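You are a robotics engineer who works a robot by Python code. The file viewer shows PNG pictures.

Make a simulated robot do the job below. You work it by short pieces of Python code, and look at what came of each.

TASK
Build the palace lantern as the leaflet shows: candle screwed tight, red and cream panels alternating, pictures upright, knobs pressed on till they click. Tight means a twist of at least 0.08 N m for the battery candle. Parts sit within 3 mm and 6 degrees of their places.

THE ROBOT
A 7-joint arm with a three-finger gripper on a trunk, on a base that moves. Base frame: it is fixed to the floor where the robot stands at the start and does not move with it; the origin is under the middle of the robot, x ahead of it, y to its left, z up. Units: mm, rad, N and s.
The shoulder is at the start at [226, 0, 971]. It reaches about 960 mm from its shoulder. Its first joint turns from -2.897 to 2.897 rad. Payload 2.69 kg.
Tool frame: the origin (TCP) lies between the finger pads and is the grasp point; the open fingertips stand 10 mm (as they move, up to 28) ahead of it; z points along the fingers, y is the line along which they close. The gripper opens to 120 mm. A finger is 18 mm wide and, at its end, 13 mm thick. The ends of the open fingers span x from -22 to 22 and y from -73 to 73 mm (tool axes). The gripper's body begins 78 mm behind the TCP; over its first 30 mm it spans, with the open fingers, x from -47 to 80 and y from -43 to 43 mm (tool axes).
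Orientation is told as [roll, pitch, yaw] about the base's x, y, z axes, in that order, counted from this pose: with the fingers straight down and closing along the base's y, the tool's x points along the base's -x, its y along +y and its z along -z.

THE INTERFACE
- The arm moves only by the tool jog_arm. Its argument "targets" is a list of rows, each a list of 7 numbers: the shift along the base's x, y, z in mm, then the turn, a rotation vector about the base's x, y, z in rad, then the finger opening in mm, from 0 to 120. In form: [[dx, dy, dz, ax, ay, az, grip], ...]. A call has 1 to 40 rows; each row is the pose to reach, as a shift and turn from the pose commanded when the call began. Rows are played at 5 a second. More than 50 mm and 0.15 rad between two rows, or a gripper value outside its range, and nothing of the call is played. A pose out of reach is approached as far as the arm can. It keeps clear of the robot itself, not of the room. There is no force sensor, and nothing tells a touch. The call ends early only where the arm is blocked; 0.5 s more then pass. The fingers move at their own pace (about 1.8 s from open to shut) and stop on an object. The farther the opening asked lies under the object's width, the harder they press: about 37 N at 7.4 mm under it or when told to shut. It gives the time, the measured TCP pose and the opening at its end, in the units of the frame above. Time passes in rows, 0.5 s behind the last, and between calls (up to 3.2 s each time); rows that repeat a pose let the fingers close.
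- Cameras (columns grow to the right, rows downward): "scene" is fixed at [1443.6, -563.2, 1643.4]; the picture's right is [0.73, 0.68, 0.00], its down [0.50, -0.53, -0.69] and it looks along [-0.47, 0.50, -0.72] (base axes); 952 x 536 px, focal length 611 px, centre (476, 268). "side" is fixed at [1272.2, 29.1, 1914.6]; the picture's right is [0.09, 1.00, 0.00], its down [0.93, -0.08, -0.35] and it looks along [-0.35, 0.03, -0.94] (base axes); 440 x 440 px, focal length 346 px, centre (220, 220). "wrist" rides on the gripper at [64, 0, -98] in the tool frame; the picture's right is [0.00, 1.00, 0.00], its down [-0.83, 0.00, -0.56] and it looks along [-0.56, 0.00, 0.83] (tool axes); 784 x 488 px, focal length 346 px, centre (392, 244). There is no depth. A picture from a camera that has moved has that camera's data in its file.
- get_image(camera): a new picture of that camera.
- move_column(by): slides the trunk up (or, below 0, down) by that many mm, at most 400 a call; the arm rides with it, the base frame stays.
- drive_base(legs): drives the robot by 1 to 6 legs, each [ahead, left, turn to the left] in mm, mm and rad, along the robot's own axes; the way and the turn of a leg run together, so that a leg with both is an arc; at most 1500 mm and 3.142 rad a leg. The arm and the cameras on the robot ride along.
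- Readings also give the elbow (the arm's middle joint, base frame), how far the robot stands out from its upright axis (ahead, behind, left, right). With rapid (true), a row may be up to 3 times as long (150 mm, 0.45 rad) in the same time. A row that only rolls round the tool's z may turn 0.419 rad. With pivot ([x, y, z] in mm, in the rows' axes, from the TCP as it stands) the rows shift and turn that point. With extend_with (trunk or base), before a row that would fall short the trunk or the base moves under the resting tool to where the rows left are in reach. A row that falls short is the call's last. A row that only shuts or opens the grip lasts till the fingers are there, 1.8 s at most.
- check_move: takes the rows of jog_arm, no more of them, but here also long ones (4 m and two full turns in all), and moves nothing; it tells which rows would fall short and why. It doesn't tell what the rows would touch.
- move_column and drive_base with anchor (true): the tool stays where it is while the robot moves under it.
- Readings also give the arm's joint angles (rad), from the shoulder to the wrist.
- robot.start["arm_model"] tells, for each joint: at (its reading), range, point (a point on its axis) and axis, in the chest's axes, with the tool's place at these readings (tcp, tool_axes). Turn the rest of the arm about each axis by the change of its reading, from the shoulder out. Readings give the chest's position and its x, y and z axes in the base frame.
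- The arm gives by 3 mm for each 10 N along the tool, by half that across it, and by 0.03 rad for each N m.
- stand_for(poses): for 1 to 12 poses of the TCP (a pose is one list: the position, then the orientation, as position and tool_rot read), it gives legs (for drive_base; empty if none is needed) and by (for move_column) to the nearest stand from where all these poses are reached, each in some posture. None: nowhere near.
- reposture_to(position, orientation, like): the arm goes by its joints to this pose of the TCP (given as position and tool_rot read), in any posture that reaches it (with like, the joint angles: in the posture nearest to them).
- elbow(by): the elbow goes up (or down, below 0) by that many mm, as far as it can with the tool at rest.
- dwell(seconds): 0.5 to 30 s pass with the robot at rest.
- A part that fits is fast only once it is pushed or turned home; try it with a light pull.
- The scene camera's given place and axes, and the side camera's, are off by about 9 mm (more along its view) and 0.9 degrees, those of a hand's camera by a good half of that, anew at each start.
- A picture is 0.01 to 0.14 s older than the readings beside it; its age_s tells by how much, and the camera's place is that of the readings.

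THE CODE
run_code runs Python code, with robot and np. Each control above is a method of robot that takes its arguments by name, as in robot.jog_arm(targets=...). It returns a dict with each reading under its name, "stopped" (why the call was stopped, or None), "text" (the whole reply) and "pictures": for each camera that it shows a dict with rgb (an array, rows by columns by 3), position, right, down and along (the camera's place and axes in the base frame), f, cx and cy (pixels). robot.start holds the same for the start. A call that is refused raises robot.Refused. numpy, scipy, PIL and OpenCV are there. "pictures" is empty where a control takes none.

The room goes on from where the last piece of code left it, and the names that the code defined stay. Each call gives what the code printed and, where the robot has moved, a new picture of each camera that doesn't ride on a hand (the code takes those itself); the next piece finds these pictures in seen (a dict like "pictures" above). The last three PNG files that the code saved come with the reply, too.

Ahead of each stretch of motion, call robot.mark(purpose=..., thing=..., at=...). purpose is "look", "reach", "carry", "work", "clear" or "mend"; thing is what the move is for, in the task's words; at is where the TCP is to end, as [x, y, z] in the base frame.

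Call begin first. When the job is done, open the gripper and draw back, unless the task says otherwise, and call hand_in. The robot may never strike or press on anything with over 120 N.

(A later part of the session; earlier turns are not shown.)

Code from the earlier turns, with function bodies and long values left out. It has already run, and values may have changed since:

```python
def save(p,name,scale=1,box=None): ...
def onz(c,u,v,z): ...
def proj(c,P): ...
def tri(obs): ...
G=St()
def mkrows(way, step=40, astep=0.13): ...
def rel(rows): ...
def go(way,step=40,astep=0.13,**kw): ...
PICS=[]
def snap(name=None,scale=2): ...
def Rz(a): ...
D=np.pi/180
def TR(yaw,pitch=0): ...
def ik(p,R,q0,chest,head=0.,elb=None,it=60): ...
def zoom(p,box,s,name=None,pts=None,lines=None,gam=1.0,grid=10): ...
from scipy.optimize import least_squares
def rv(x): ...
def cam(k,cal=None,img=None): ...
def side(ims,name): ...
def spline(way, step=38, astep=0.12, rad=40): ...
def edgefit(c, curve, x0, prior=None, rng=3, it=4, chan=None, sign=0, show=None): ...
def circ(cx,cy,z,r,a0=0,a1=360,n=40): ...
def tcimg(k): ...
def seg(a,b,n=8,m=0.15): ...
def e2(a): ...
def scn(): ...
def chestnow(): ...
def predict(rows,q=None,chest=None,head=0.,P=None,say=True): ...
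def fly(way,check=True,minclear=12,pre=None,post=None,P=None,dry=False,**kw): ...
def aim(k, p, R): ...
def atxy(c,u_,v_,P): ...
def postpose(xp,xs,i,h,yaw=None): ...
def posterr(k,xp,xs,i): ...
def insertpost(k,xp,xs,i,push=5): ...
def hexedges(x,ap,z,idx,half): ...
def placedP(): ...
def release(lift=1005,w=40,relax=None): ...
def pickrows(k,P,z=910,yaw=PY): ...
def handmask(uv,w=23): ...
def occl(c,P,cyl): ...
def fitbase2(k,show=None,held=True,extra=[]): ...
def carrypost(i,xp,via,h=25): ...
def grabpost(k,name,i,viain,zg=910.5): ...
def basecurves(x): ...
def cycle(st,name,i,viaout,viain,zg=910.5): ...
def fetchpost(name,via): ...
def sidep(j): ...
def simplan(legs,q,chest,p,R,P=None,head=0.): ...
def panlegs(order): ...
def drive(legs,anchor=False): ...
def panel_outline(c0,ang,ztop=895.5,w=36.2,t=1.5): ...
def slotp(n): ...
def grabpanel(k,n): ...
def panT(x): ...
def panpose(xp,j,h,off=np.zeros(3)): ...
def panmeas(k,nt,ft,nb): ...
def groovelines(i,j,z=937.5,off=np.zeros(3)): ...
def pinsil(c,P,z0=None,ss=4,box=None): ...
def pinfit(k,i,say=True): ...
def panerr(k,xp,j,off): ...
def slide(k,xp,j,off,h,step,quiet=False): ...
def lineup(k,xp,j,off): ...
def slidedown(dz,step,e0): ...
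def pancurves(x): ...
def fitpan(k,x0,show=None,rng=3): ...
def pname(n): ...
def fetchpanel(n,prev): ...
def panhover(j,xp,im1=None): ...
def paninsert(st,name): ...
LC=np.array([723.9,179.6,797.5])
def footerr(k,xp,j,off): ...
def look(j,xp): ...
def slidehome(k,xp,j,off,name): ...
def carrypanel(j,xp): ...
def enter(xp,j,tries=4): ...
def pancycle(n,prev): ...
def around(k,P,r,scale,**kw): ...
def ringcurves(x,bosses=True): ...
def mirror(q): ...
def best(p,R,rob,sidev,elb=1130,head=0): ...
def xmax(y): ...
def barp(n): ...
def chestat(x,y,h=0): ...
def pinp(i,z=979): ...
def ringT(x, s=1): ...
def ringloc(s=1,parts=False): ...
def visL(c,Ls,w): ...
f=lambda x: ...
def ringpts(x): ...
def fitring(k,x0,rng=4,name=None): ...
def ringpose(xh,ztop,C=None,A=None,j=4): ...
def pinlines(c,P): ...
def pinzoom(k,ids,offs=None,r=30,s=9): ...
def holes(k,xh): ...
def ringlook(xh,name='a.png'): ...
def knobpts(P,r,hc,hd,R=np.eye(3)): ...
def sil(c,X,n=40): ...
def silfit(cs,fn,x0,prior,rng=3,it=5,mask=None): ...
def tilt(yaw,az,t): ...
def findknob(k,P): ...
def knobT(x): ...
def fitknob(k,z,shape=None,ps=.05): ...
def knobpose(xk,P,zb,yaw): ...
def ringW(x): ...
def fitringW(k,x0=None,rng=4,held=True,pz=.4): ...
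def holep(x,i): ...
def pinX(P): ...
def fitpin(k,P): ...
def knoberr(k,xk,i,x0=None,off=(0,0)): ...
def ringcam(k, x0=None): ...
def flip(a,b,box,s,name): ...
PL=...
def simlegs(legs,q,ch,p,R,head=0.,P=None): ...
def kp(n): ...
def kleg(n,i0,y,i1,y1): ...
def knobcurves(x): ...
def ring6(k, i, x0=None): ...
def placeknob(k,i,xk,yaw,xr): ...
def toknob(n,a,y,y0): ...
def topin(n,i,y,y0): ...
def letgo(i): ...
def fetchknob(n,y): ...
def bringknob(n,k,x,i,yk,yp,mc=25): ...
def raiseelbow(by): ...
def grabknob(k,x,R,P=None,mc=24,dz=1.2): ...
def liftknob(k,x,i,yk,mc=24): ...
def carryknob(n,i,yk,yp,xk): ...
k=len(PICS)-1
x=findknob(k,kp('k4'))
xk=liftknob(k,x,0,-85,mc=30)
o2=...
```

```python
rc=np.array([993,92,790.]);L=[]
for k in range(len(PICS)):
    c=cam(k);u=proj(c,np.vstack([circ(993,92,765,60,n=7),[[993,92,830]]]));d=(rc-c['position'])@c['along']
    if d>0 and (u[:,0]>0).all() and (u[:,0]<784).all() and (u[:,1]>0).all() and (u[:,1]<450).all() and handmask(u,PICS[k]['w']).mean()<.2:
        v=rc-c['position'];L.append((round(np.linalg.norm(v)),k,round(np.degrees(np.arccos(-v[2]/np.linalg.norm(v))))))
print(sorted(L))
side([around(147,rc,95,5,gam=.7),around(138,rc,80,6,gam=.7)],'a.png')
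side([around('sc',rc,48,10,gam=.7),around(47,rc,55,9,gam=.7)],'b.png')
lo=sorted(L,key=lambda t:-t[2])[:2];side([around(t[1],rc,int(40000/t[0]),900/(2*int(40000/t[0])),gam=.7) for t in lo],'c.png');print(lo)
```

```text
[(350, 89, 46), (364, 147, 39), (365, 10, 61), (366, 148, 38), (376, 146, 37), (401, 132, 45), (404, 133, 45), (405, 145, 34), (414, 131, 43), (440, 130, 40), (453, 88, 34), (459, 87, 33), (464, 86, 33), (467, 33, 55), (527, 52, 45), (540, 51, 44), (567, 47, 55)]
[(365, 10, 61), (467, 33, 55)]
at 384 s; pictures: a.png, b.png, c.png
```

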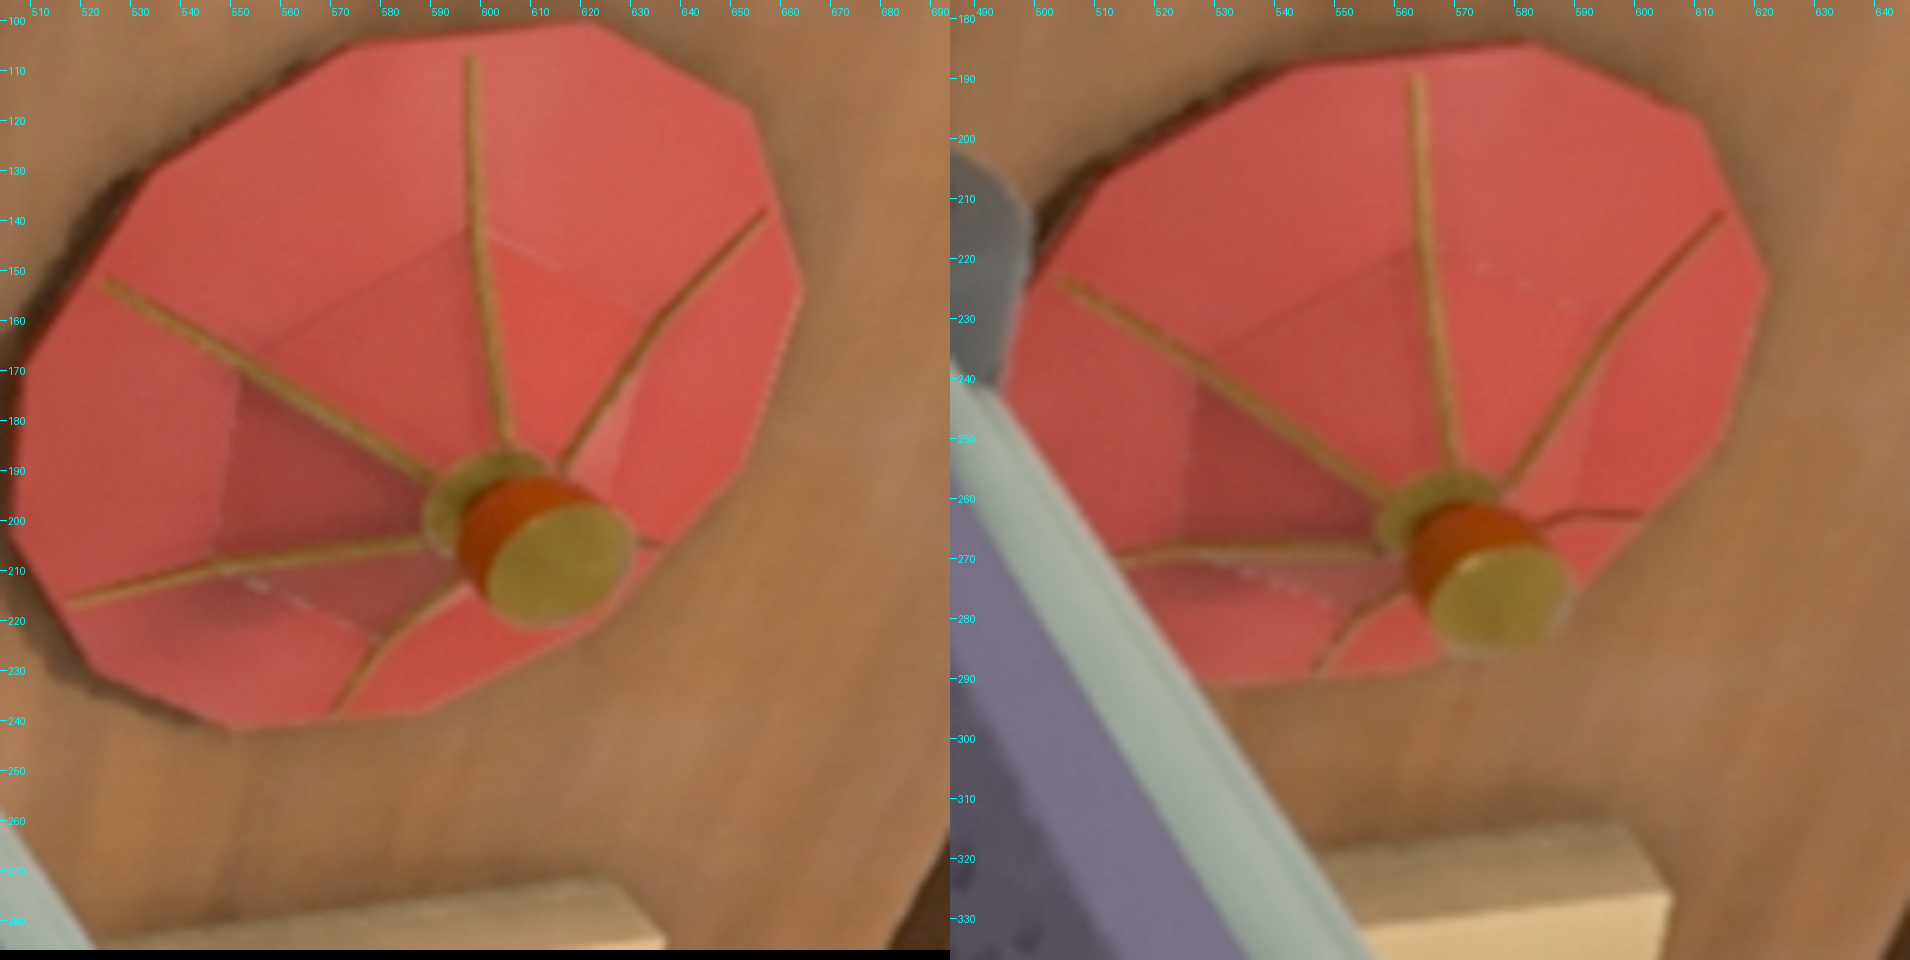

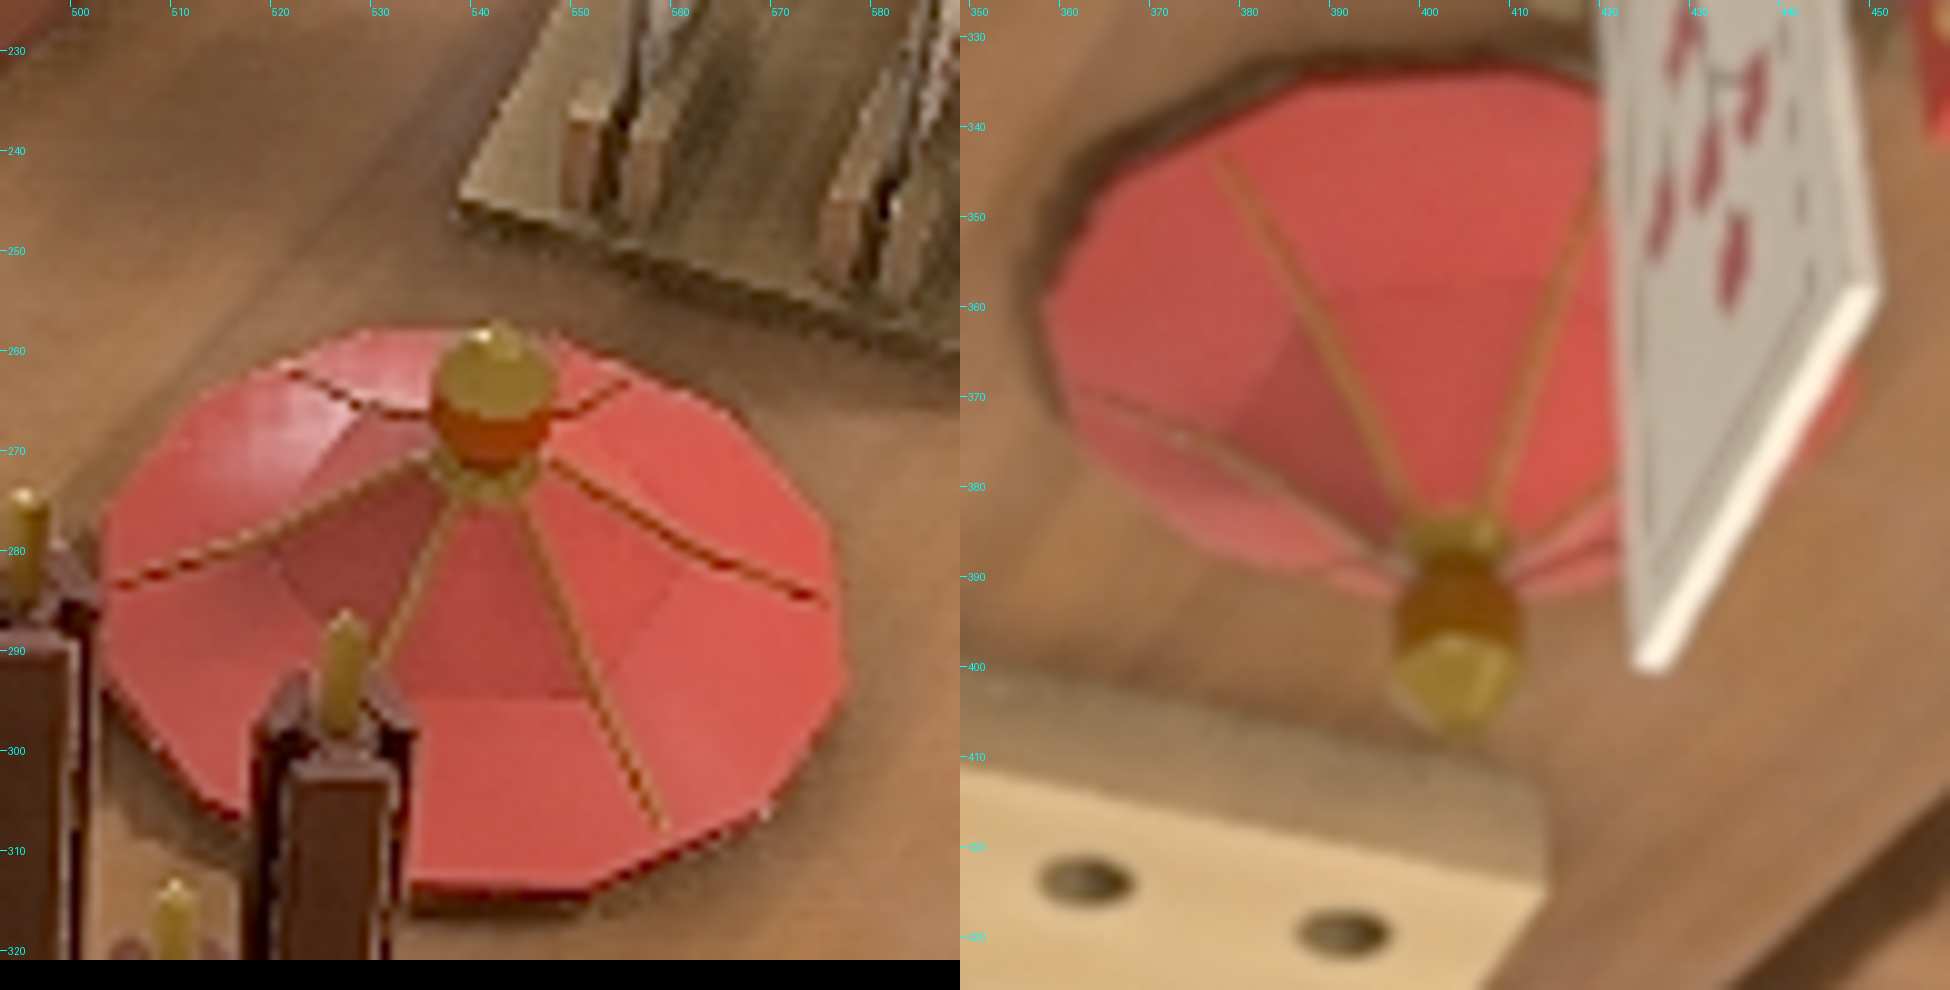

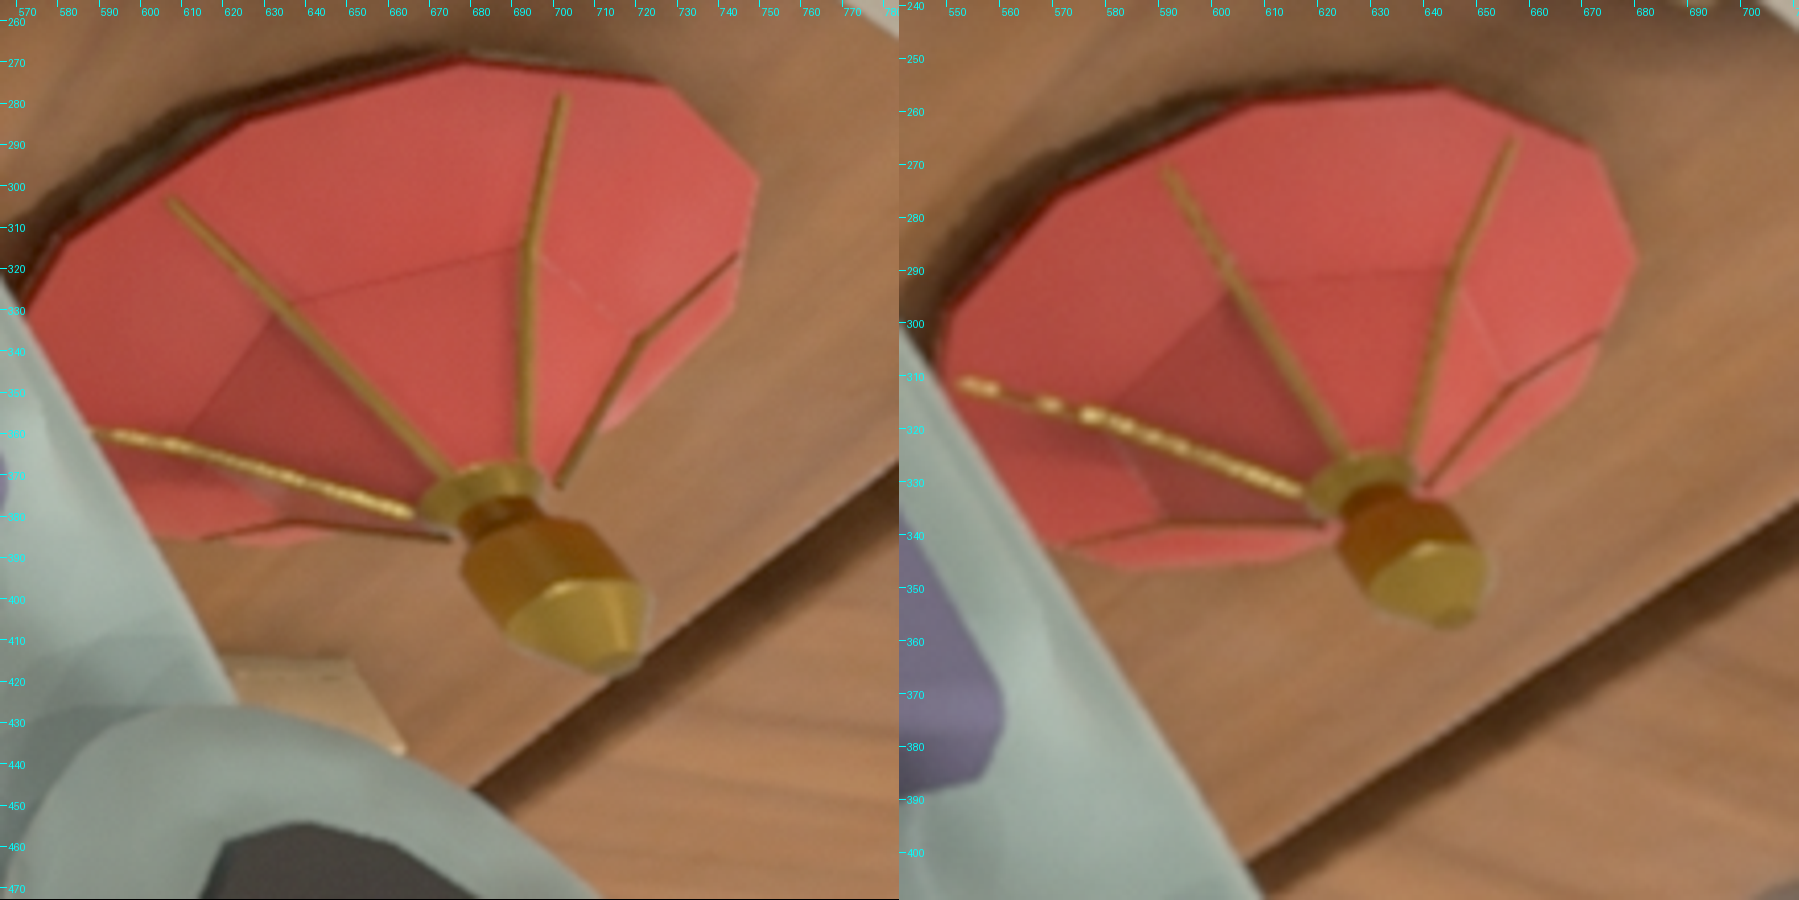

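```python
def rimv(a1,a2):
    V=[]
    for i in range(12):
        A=np.array([e2(30*i)[:2],e2(30*i+30)[:2]]);V.append(np.r_[np.linalg.solve(A,[a1,a2] if i%2==0 else [a2,a1]),0])
    return np.array(V)
def rimcurves(x):
    V=rimv(x[4],x[5])@Rz(x[3]*D).T+x[:3];return [seg(V[i],V[(i+1)%12],8,.12) for i in range(12)]
c=cam(147)
for z in (755,760,765):
    P=np.array([onz(c,*u,z) for u in [(574,105),(622,100.5),(653.5,118),(664.5,153),(653,189),(589,238),(551,242),(523,230),(506,203),(509.5,168),(535,131)]])
    s=least_squares(lambda y:np.linalg.norm(P[:,:2]-y[:2],axis=1)-y[2],[993,92,72]);print(z,s.x.round(1),np.degrees(np.arctan2(*(P[:,:2]-s.x[:2]).T[::-1])).round(1))
print('top',tri([(cam(10),711.5,415.5),(cam(47),404.5,405.5),(cam('sc'),542.7,258.8)]) if 0 else '')
```

```text
755 [994.1  88.6  74.4] [ 117.3   85.7   57.4   26.4   -2.4  -62.1  -93.7 -122.8 -154.4  176.2  145.7]
760 [991.   90.5  73.2] [ 117.3   85.7   57.4   26.4   -2.4  -62.1  -93.7 -122.8 -154.4  176.2  145.7]
765 [987.9  92.3  72.1] [ 117.3   85.7   57.4   26.4   -2.4  -62.1  -93.7 -122.8 -154.4  176.2  145.7]
top 
at 384 s; pictures: none, as the robot has not moved
```

```python
ks=[147,138,145,10,33,89,130,47,'sc']
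def rimfit(ks,x0,prior):
    cs=[cam(k) for k in ks];x,e,n=edgefit(cs,rimcurves,x0,prior=prior,rng=3,it=5,chan=np.array([.7,-.7,0]));return x,e,n
for k in (4,5,6,19,20,21,48): 
    c=cam(k);print(k,proj(c,rc[None])[0].round(),c['position'].round())
xr0,e,n=rimfit([147,145,10,33,89,130,'sc'],[991,90.5,760,101.5,71,70],[5,5,5,5,3,3]);print(xr0.round(2),e,n)
print('tip',tri([(cam(10),711.5,415.5),(cam(47),404.5,405.5),(cam('sc'),542.7,258.8),(cam(33),644.7,355.3)]))
def gripcurves(x,c):
    v=c['position']-x[:3];a=np.degrees(np.arctan2(v[1],v[0]))
    return [circ(x[0],x[1],x[2],x[4],a-80,a+80,16),circ(x[0],x[1],x[3],x[4],a-70,a+70,16)]
ims=[]
xg=np.array([xr0[0],xr0[1],826,812,11.5])
for k,uv in ((10,[(706,396),(692,380)]),(33,[(640,341.5),(633,333)]),(147,[(611,198.5),(603,193)]),('sc',[(542.3,266.8),(542,271.6)])):
    c=cam(k);v=c['position']-xg[:3];P=xg[:2]+11.5*v[:2]/np.linalg.norm(v[:2]);print(k,[np.round(atxy(c,*u,*P),1) if 0 else None for u in uv])
    ims.append(around(k,[xg[0],xg[1],818],32 if k!='sc' else 16,7.5 if k!='sc' else 15,gam=.7,lines=[proj(c,L) for L in gripcurves(xg,c)]))
side(ims,'a.png')
side([around(k,rc,int(38000/d),900/(2*int(38000/d)),gam=.6,lines=[proj(cam(k),L) for L in rimcurves(xr0)]) for k,d in ((147,364),(10,365))],'b.png')
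```

```text
4 [594. 303.] [ 848. -113.  998.]
5 [641. 366.] [ 849. -114.  935.]
6 [228. 217.] [ 781.   89. 1052.]
19 [562. 166.] [ 823.  182. 1098.]
20 [646.  88.] [ 907.  -68. 1058.]
21 [697. 102.] [ 907.  -69. 1008.]
48 [403. 352.] [ 878.  387. 1046.]
[991.7  90.5 759.7 101.5  70.8  71.2] 0.26 574
tip (array([991.6,  90.6, 830.1]), array([0.4, 1.5, 0.8, 1.4]))
10 [None, None]
33 [None, None]
147 [None, None]
sc [None, None]
at 384 s; pictures: a.png, b.png
```

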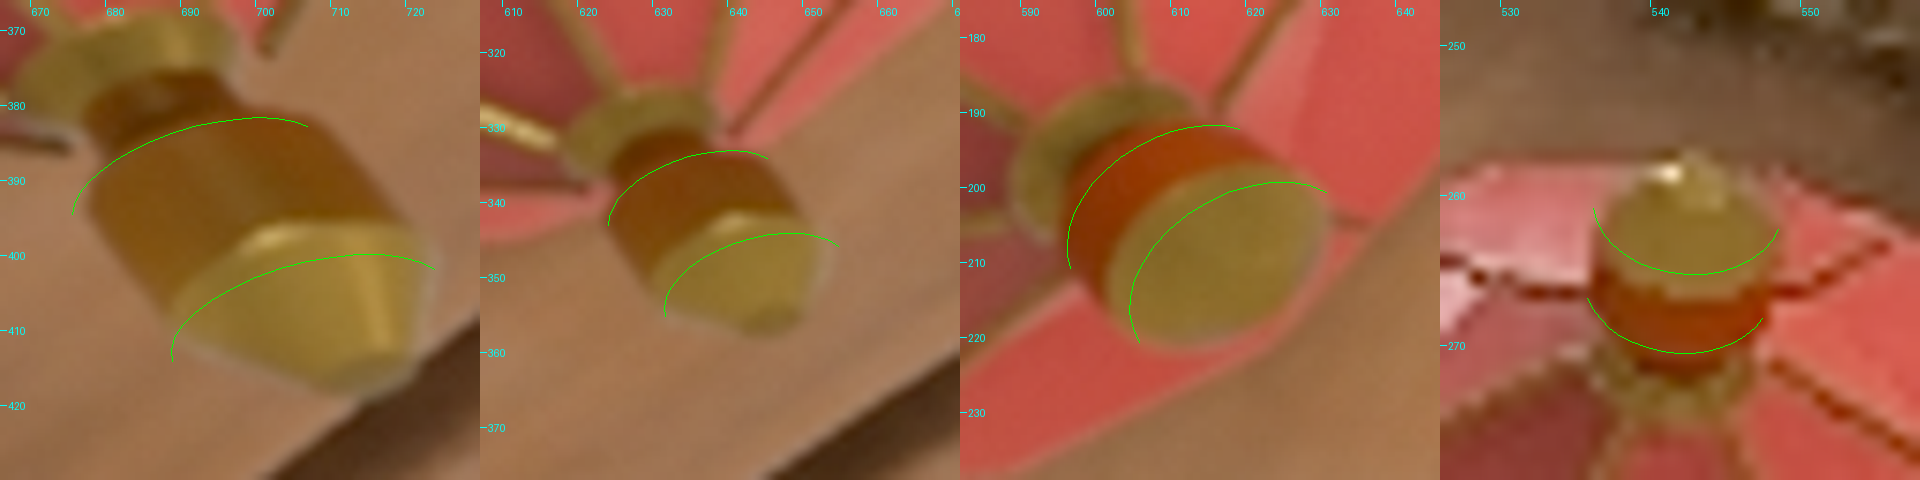

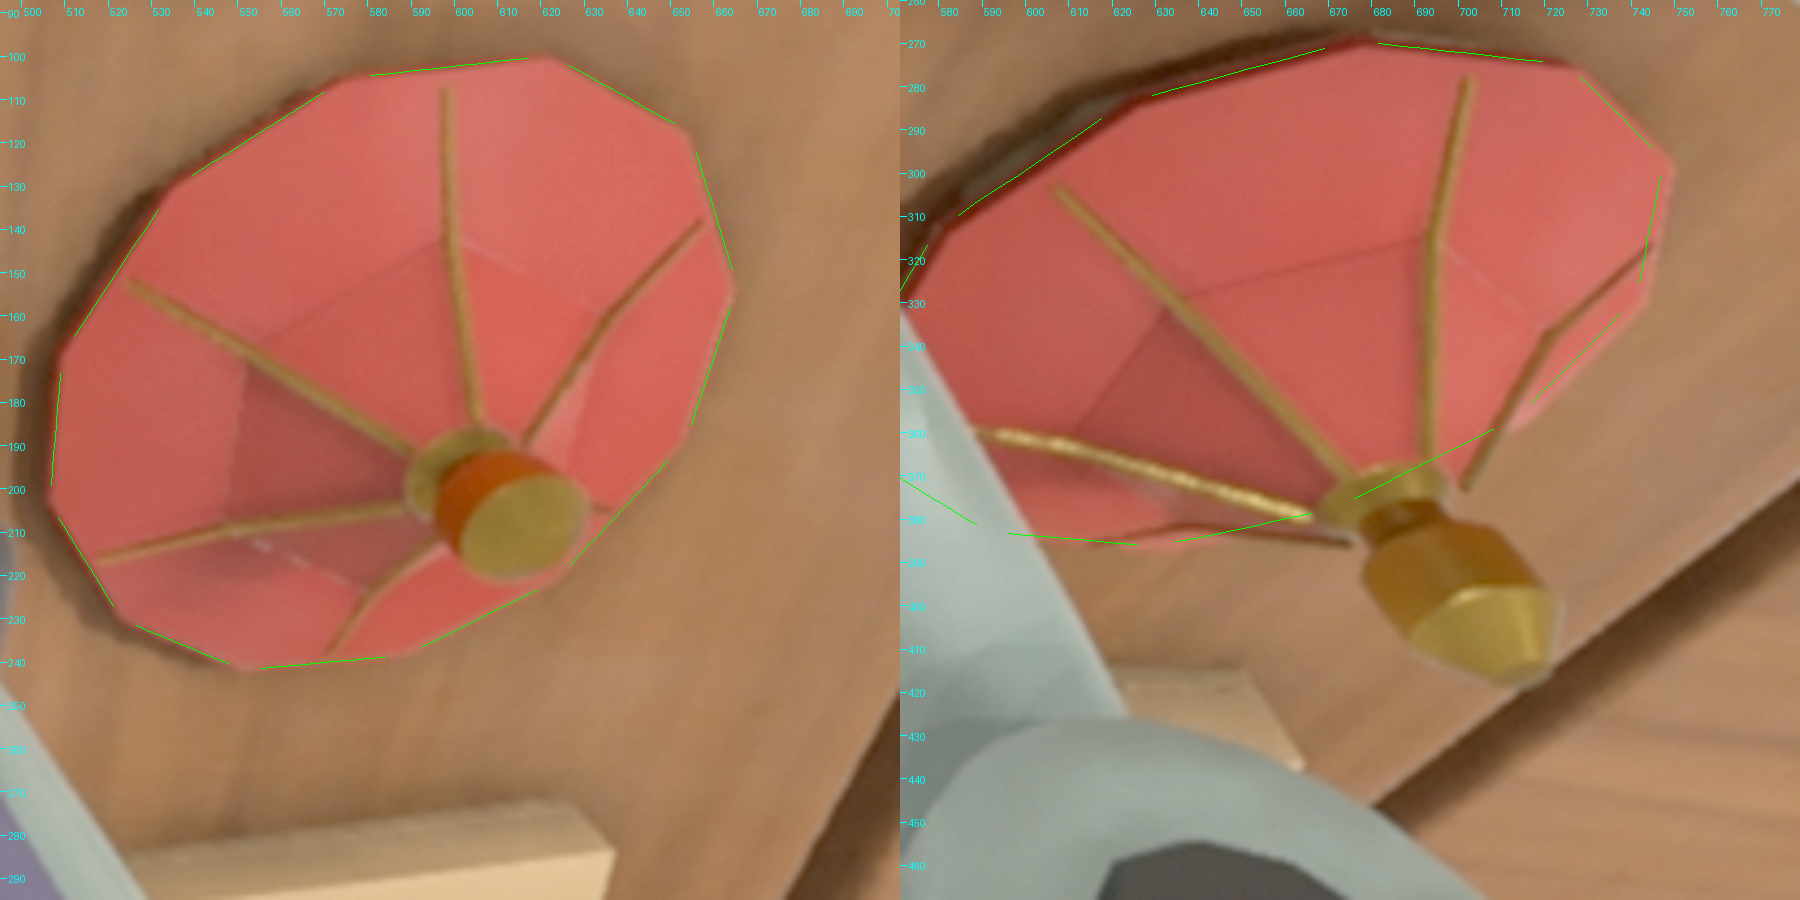

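```python
side([zoom(cam(10),(565,255,705,340),7,gam=.4),zoom(cam(5),(500,240,660,340),6,gam=.4)],'a.png')
RO=np.array([991.7,90.5,833.]);ch,hd=chestnow();q=np.array(G.last['joint angles'])
def toroof(a,y): return [(np.r_[a[:2],1016],None,None,20),([900,116,1005],None,None,60),(RO+[-8,2,105],TR(y),36,40),(RO+[0,0,55],TR(y),36)]
def roofup(y): return [(RO+[-3,1,60],None,None,30),([945,106,990],None,None,40),([880,127,1066],TR(y),None,50),(np.r_[LC[:2]+[15,-5],1068],None,None,15),(np.r_[LC[:2],1055],None,None)]
for dxy in ((0,0),(25,-50),(40,-100)):
    c2=ch+[*dxy,0];a=np.r_[G.p[:2],1004]
    q1,e,_=ik(a,G.R,q,c2,hd,elb=1145)
    for y in (-85,-115):
        legs=[('hover',toroof(a,y)),('grasp',[(RO,None,None)]),('up',roofup(y-6.5)),('down',[(np.r_[LC[:2],1023],None,None)])]
        r=simlegs(legs,q1,c2,a,G.R,hd);print(dxy,y,r[0])
rows=spline([(np.r_[G.p[:2],1004],None,None)]+toroof(G.p,-85)+[(RO,None,None)]+roofup(-91.5))
print(len(rows),robot.check_move(targets=rel(rows[:40]))['text'])
```

```text
(0, 0) -85 ['hover:e58/0.21(j6)e1092', 'grasp:e36/0.38(j6)e1066', 'up:e40/0.15(j2)e1183', 'down:w148/0.20(j6)e1169']
(0, 0) -115 ['hover:e60/0.21(j6)e1094', 'grasp:e38/0.39(j6)e1069', 'up:e42/0.14(j2)e1183', 'down:w148/0.20(j6)e1169']
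(25, -50) -85 ['hover:f55/0.22(j6)e1097', 'grasp:f19/0.39(j6)e1071', 'up:f25/0.16(j2)e1182', 'down:w148/0.20(j6)e1170']
(25, -50) -115 ['hover:f58/0.22(j6)e1101', 'grasp:f22/0.40(j2)e1075', 'up:f28/0.16(j2)e1182', 'down:w148/0.20(j6)e1170']
(40, -100) -85 ['hover:f52/0.22(j6)e1099', 'grasp:f16/0.40(j6)e1073', 'up:f22/0.17(j2)e1183', 'down:w148/0.21(j6)e1170']
(40, -100) -115 ['hover:f56/0.22(j6)e1104', 'grasp:f20/0.39(j2)e1078', 'up:f26/0.17(j2)e1183', 'down:w148/0.21(j6)e1170']
21 every row is in reach
at 384 s; pictures: scene, side, a.png
```

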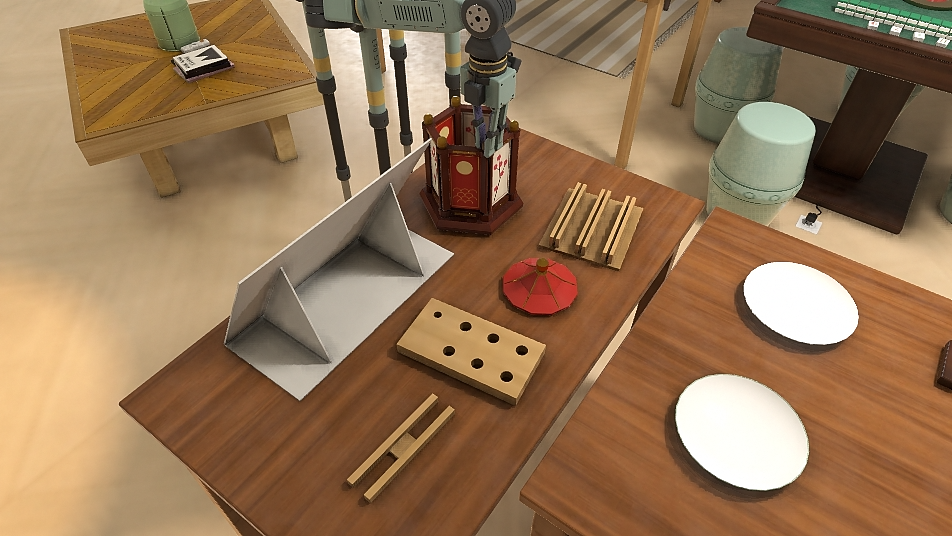

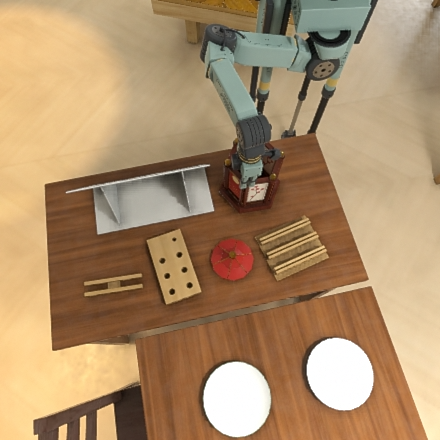

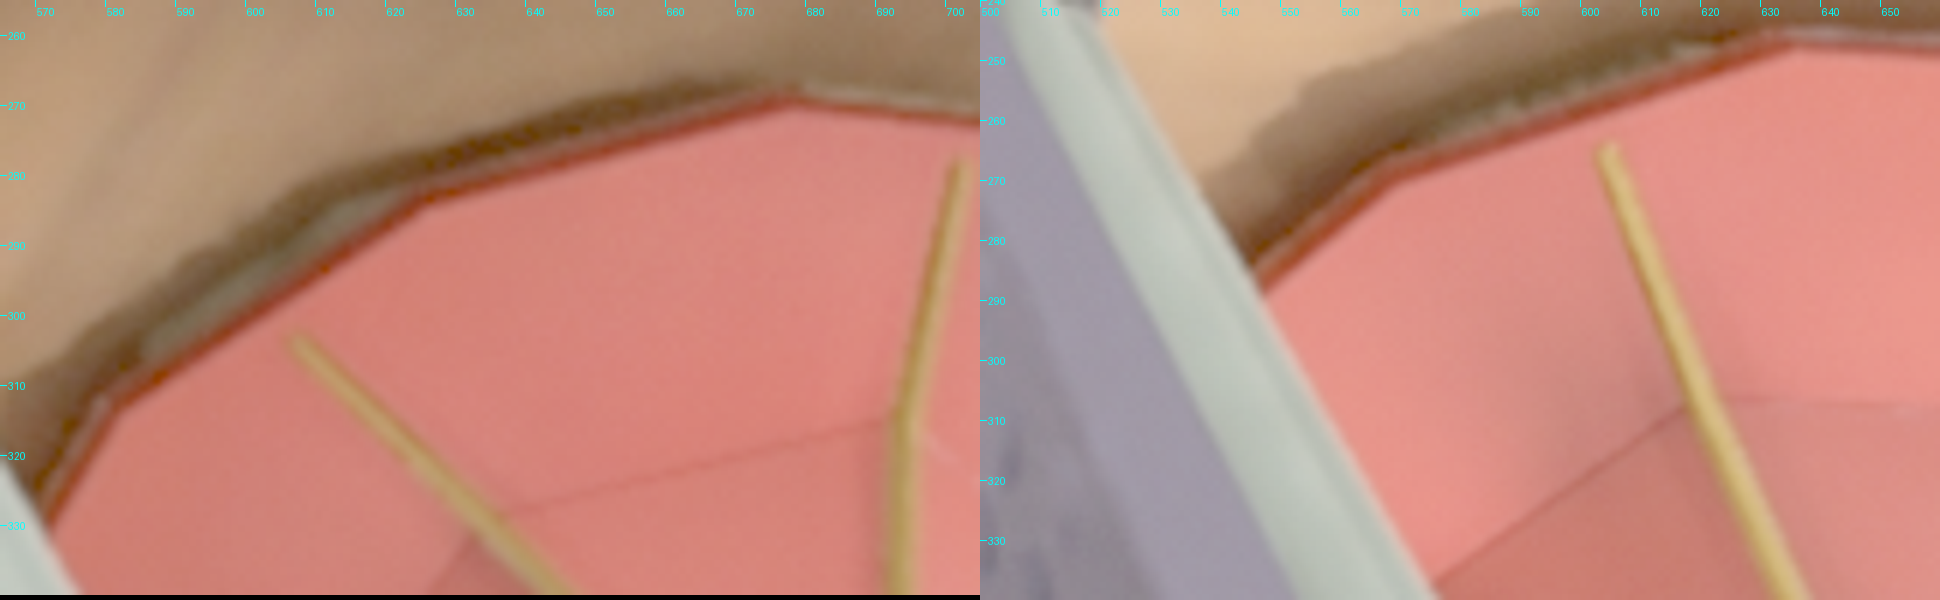

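```python
if letgo(0):
    robot.mark(purpose='reach',thing='roof',at=list(map(float,RO)))
    r=fly(toroof(G.p,-85),P=PL,minclear=9)
    if r:
        snap();k=len(PICS)-1
        def roofW(k,x0,prior=[4,4,.5,4],rng=4,tc=False):
            c=tcimg(k) if tc else cam(k);g=(lambda x:rimcurves(np.r_[x,70.9,71.1])) if not tc else roofT
            M=visL(c,g(np.array(x0,float)),PICS[k]['w']+3);f=lambda x:[L[m] for L,m in zip(g(x),M) if m.sum()>2]
            x,e,n=edgefit(c,f,x0,prior=prior,rng=rng,it=6,chan=np.array([.7,-.7,0]));G.ol=[proj(c,L) for L in f(x)];print('roof',x.round(2).tolist(),e,n);return x
        xo=roofW(k,[991.7,90.5,760,101.5]);c=cam(k)
        zoom(c,(200,0,600,300),4,'a.png',gam=.7,lines=G.ol+[proj(c,circ(xo[0],xo[1],823,11.3)),proj(c,circ(xo[0],xo[1],830,4))])
        predict(mkrows([(RO,None,None)],step=22),P=PL)
        zoom(scn(),(410,70,560,240),7,'c.png',gam=.7,grid=0)
```

```text
t 384.5 pos [800.1, 145.7, 977.9] rot [0.003, 0.001, -1.482] w 18.0 meas-cmd [-1.2  0.6  5.5] [0.005 -0.006 -0.001] q [1.513, 1.862, -1.346, 1.73, -1.243, 1.733, -1.401] elb [452.4, 87.6, 1141.6] stop None
give [-0.7 -0.2  3.3]
clear {'upper': 293, 'elbow': 259, 'fore': 163, 'wrist': 92, 'hand': 70} limit margins [1.35, 0.25, 1.2, 0.84, 1.62, 0.25, 1.58] end q [1.51, 1.92, -1.33, 1.69, -1.2, 1.76, -1.42] elbow [ 453.   94. 1160.]
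t 386.4 pos [800.0, 145.3, 1005.8] rot [0.004, 0.002, -1.48] w 31.0 meas-cmd [-1.3  0.2  1.8] [0.006 -0.007 0.001] q [1.503, 1.899, -1.309, 1.686, -1.206, 1.775, -1.414] elb [457.8, 90.7, 1152.5] stop None
clear {'upper': 76, 'elbow': 58, 'fore': 74, 'wrist': 115, 'hand': 17} limit margins [1.37, 0.24, 0.93, 0.82, 1.47, 0.23, 1.25] end q [0.93, 1.75, -1.64, 0.85, -1.39, 1.64, -1.76] elbow [ 638.  160. 1093.]
t 388.6 pos [990.9, 92.0, 889.7] rot [0.001, 0.006, -1.482] w 34.6 meas-cmd [-0.8  1.5  1.7] [0.006 -0.000 0.002] q [0.93, 1.73, -1.581, 0.848, -1.44, 1.667, -1.754] elb [638.1, 161.2, 1086.3] stop None
pic 149
roof [992.18, 90.23, 758.61, 101.58] 0.25 64
clear {'upper': 48, 'elbow': 31, 'fore': 40, 'wrist': 136, 'hand': 129} limit margins [1.91, 0.45, 0.95, 0.82, 1.39, 0.36, 1.25] end q [0.95, 1.66, -1.62, 0.89, -1.47, 1.59, -1.73] elbow [ 635.  152. 1059.]
at 389 s; pictures: scene, side, a.png, c.png
```

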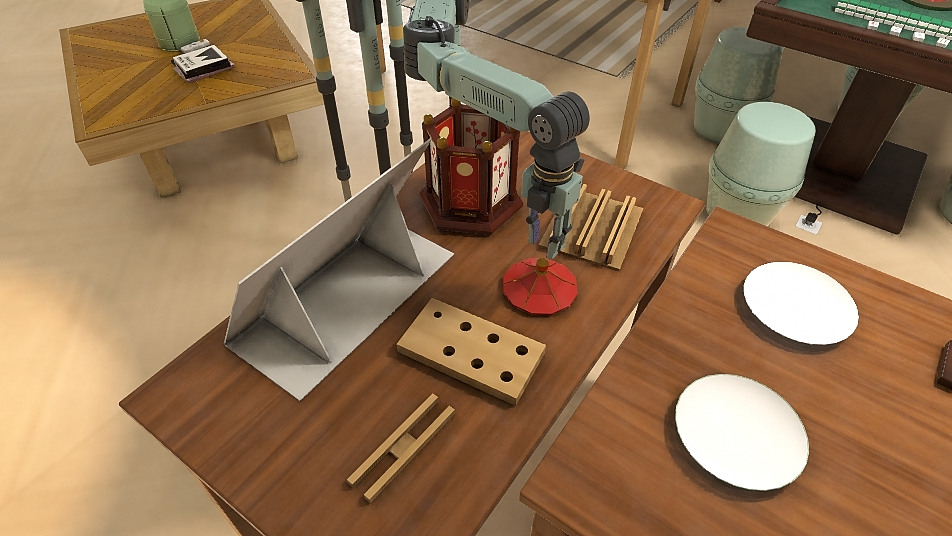

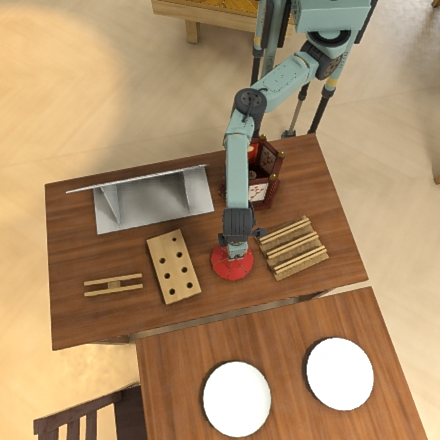

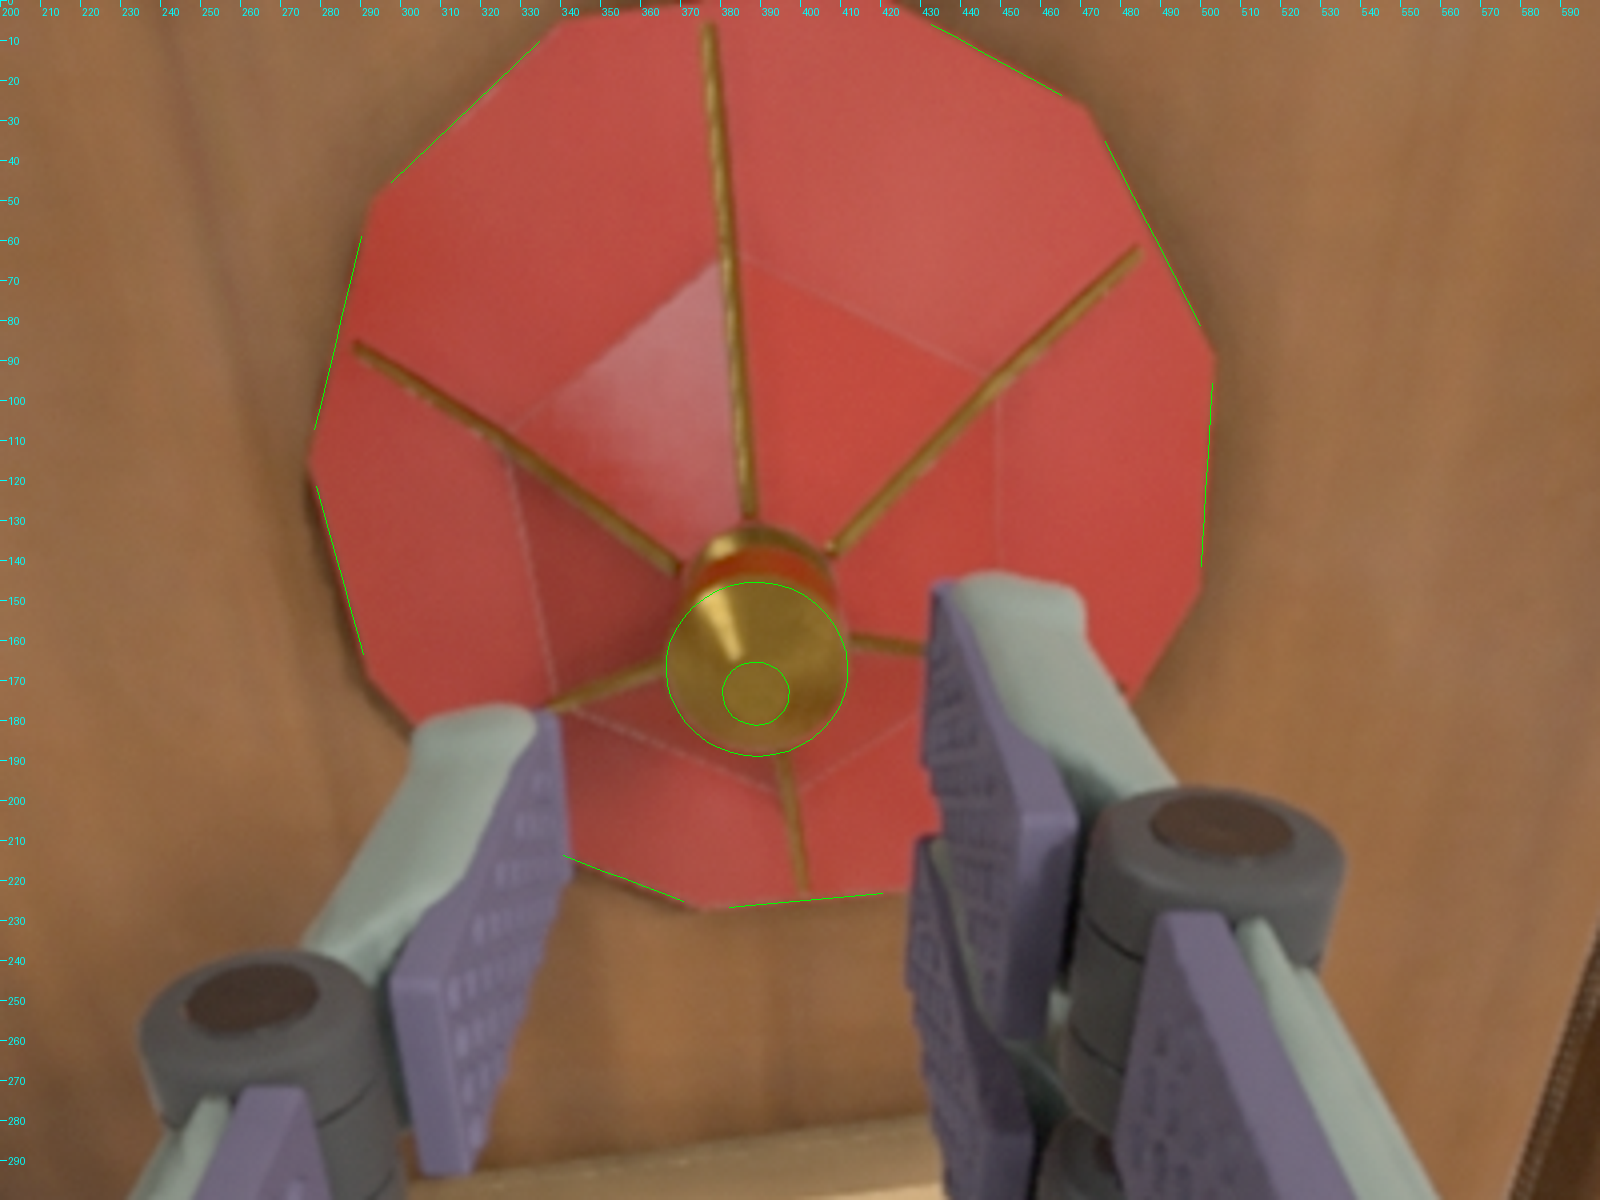

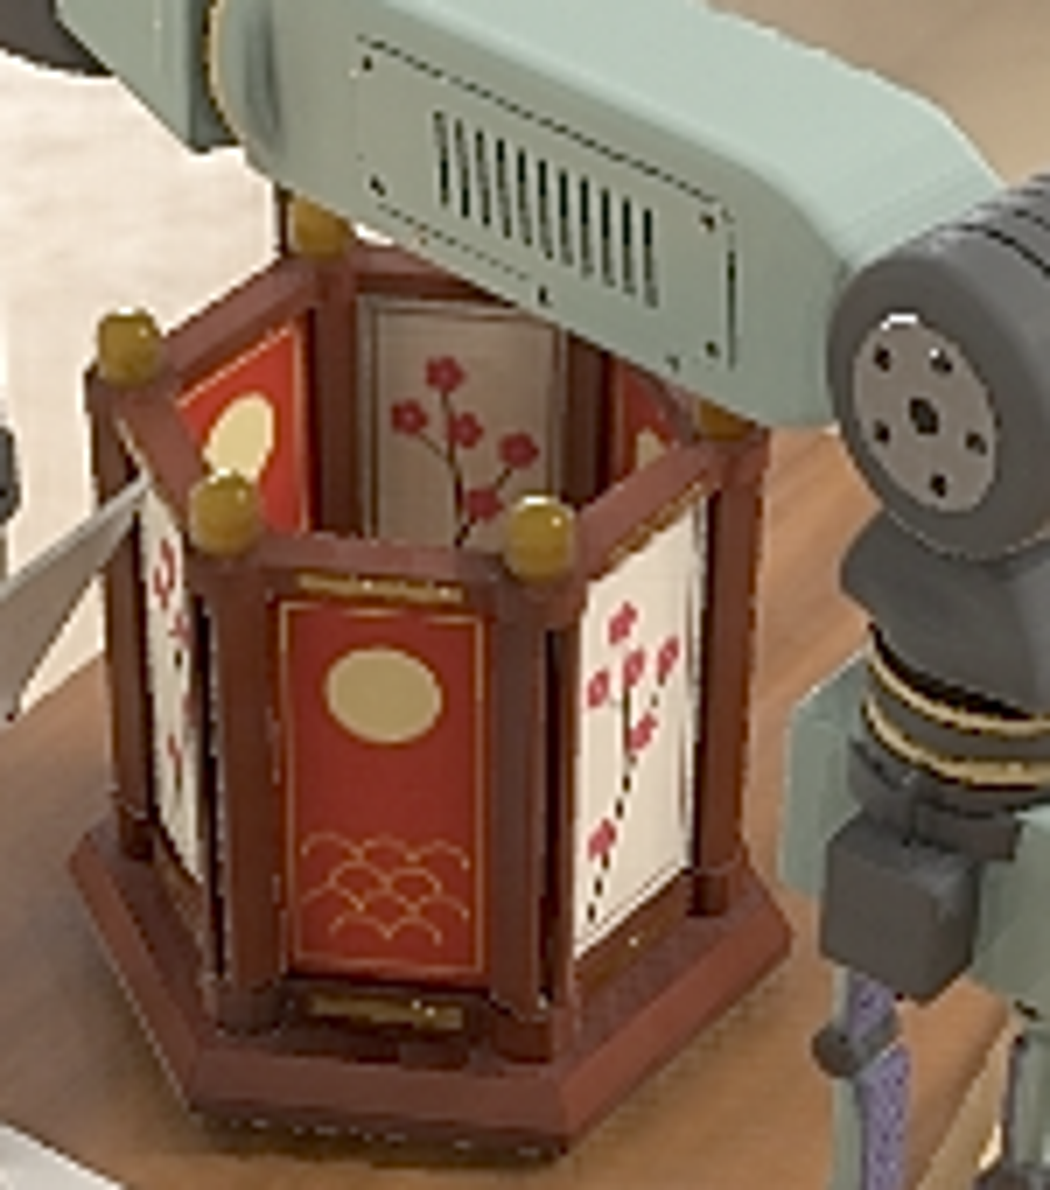

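```python
def roofT(x):
    # x: rim centre in the tool frame, spin about z, tilts about x and y (about the grip)
    R=rv(np.array([x[4],x[5],0])*D)@Rz(x[3]*D);V=rimv(70.9,71.1)@R.T+x[:3];return [seg(V[i],V[(i+1)%12],8,.12) for i in range(12)]
p,Rc=aim(k,np.r_[xo[:2]+[-0.2,0.1],833.5],TR(-85))
r=fly(None,pre=mkrows([(p+[0,0,26],Rc,33,30),(p+[0,0,6],Rc,33,20),(p,Rc,33,10),(None,None,0)]),P=PL,minclear=26)
if r:
    snap();kg=len(PICS)-1;c=cam(kg);t=(np.r_[xo[:2],759.3]-c['tp'])@c['tR']
    xt=roofW(kg,[*t,-(xo[3]-95),0,0],prior=[3,3,1,4,.5,.5],tc=True);im=zoom(tcimg(kg),(200,0,600,300),2.4,gam=.7,lines=G.ol,grid=0)
    if 19<G.w<25:
        robot.mark(purpose='carry',thing='roof',at=[*map(float,LC[:2]),1023])
        go([(G.p+[0,0,3],None,None,3),(G.p+[0,0,10],None,None,7),(G.p+[-1,0,24],None,None,14)]);snap()
        xt2=roofW(len(PICS)-1,xt,prior=[3,3,1,4,2,2],tc=True);side([im,zoom(tcimg(len(PICS)-1),(200,0,600,300),2.4,gam=.7,lines=G.ol,grid=0)],'a.png')
```

```text
clear {'upper': 47, 'elbow': 30, 'fore': 40, 'wrist': 137, 'hand': 129} limit margins [1.91, 0.45, 0.94, 0.82, 1.38, 0.35, 1.25] end q [0.95, 1.66, -1.62, 0.89, -1.48, 1.58, -1.73] elbow [ 636.  153. 1059.]
t 390.5 pos [990.9, 89.4, 834.5] rot [0.004, 0.0, -1.489] w 22.3 meas-cmd [-1.6  0.5  3.1] [0.006 -0.004 -0.002] q [0.951, 1.656, -1.616, 0.894, -1.477, 1.585, -1.728] elb [634.6, 151.2, 1061.7] stop None
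pic 150
roof [1.44, -0.27, 74.82, -7.29, 0.09, 0.02] 0.24 57
t 391.7 pos [989.3, 88.6, 857.4] rot [0.004, 0.0, -1.489] w 22.3 meas-cmd [-2.2 -0.3  2. ] [0.006 -0.004 -0.002] q [0.951, 1.688, -1.602, 0.887, -1.461, 1.616, -1.731] elb [634.8, 152.7, 1072.5] stop None
pic 151
roof [1.42, -0.22, 74.84, -7.22, 0.24, 0.14] 0.25 57
at 392 s; pictures: scene, side, a.png
```

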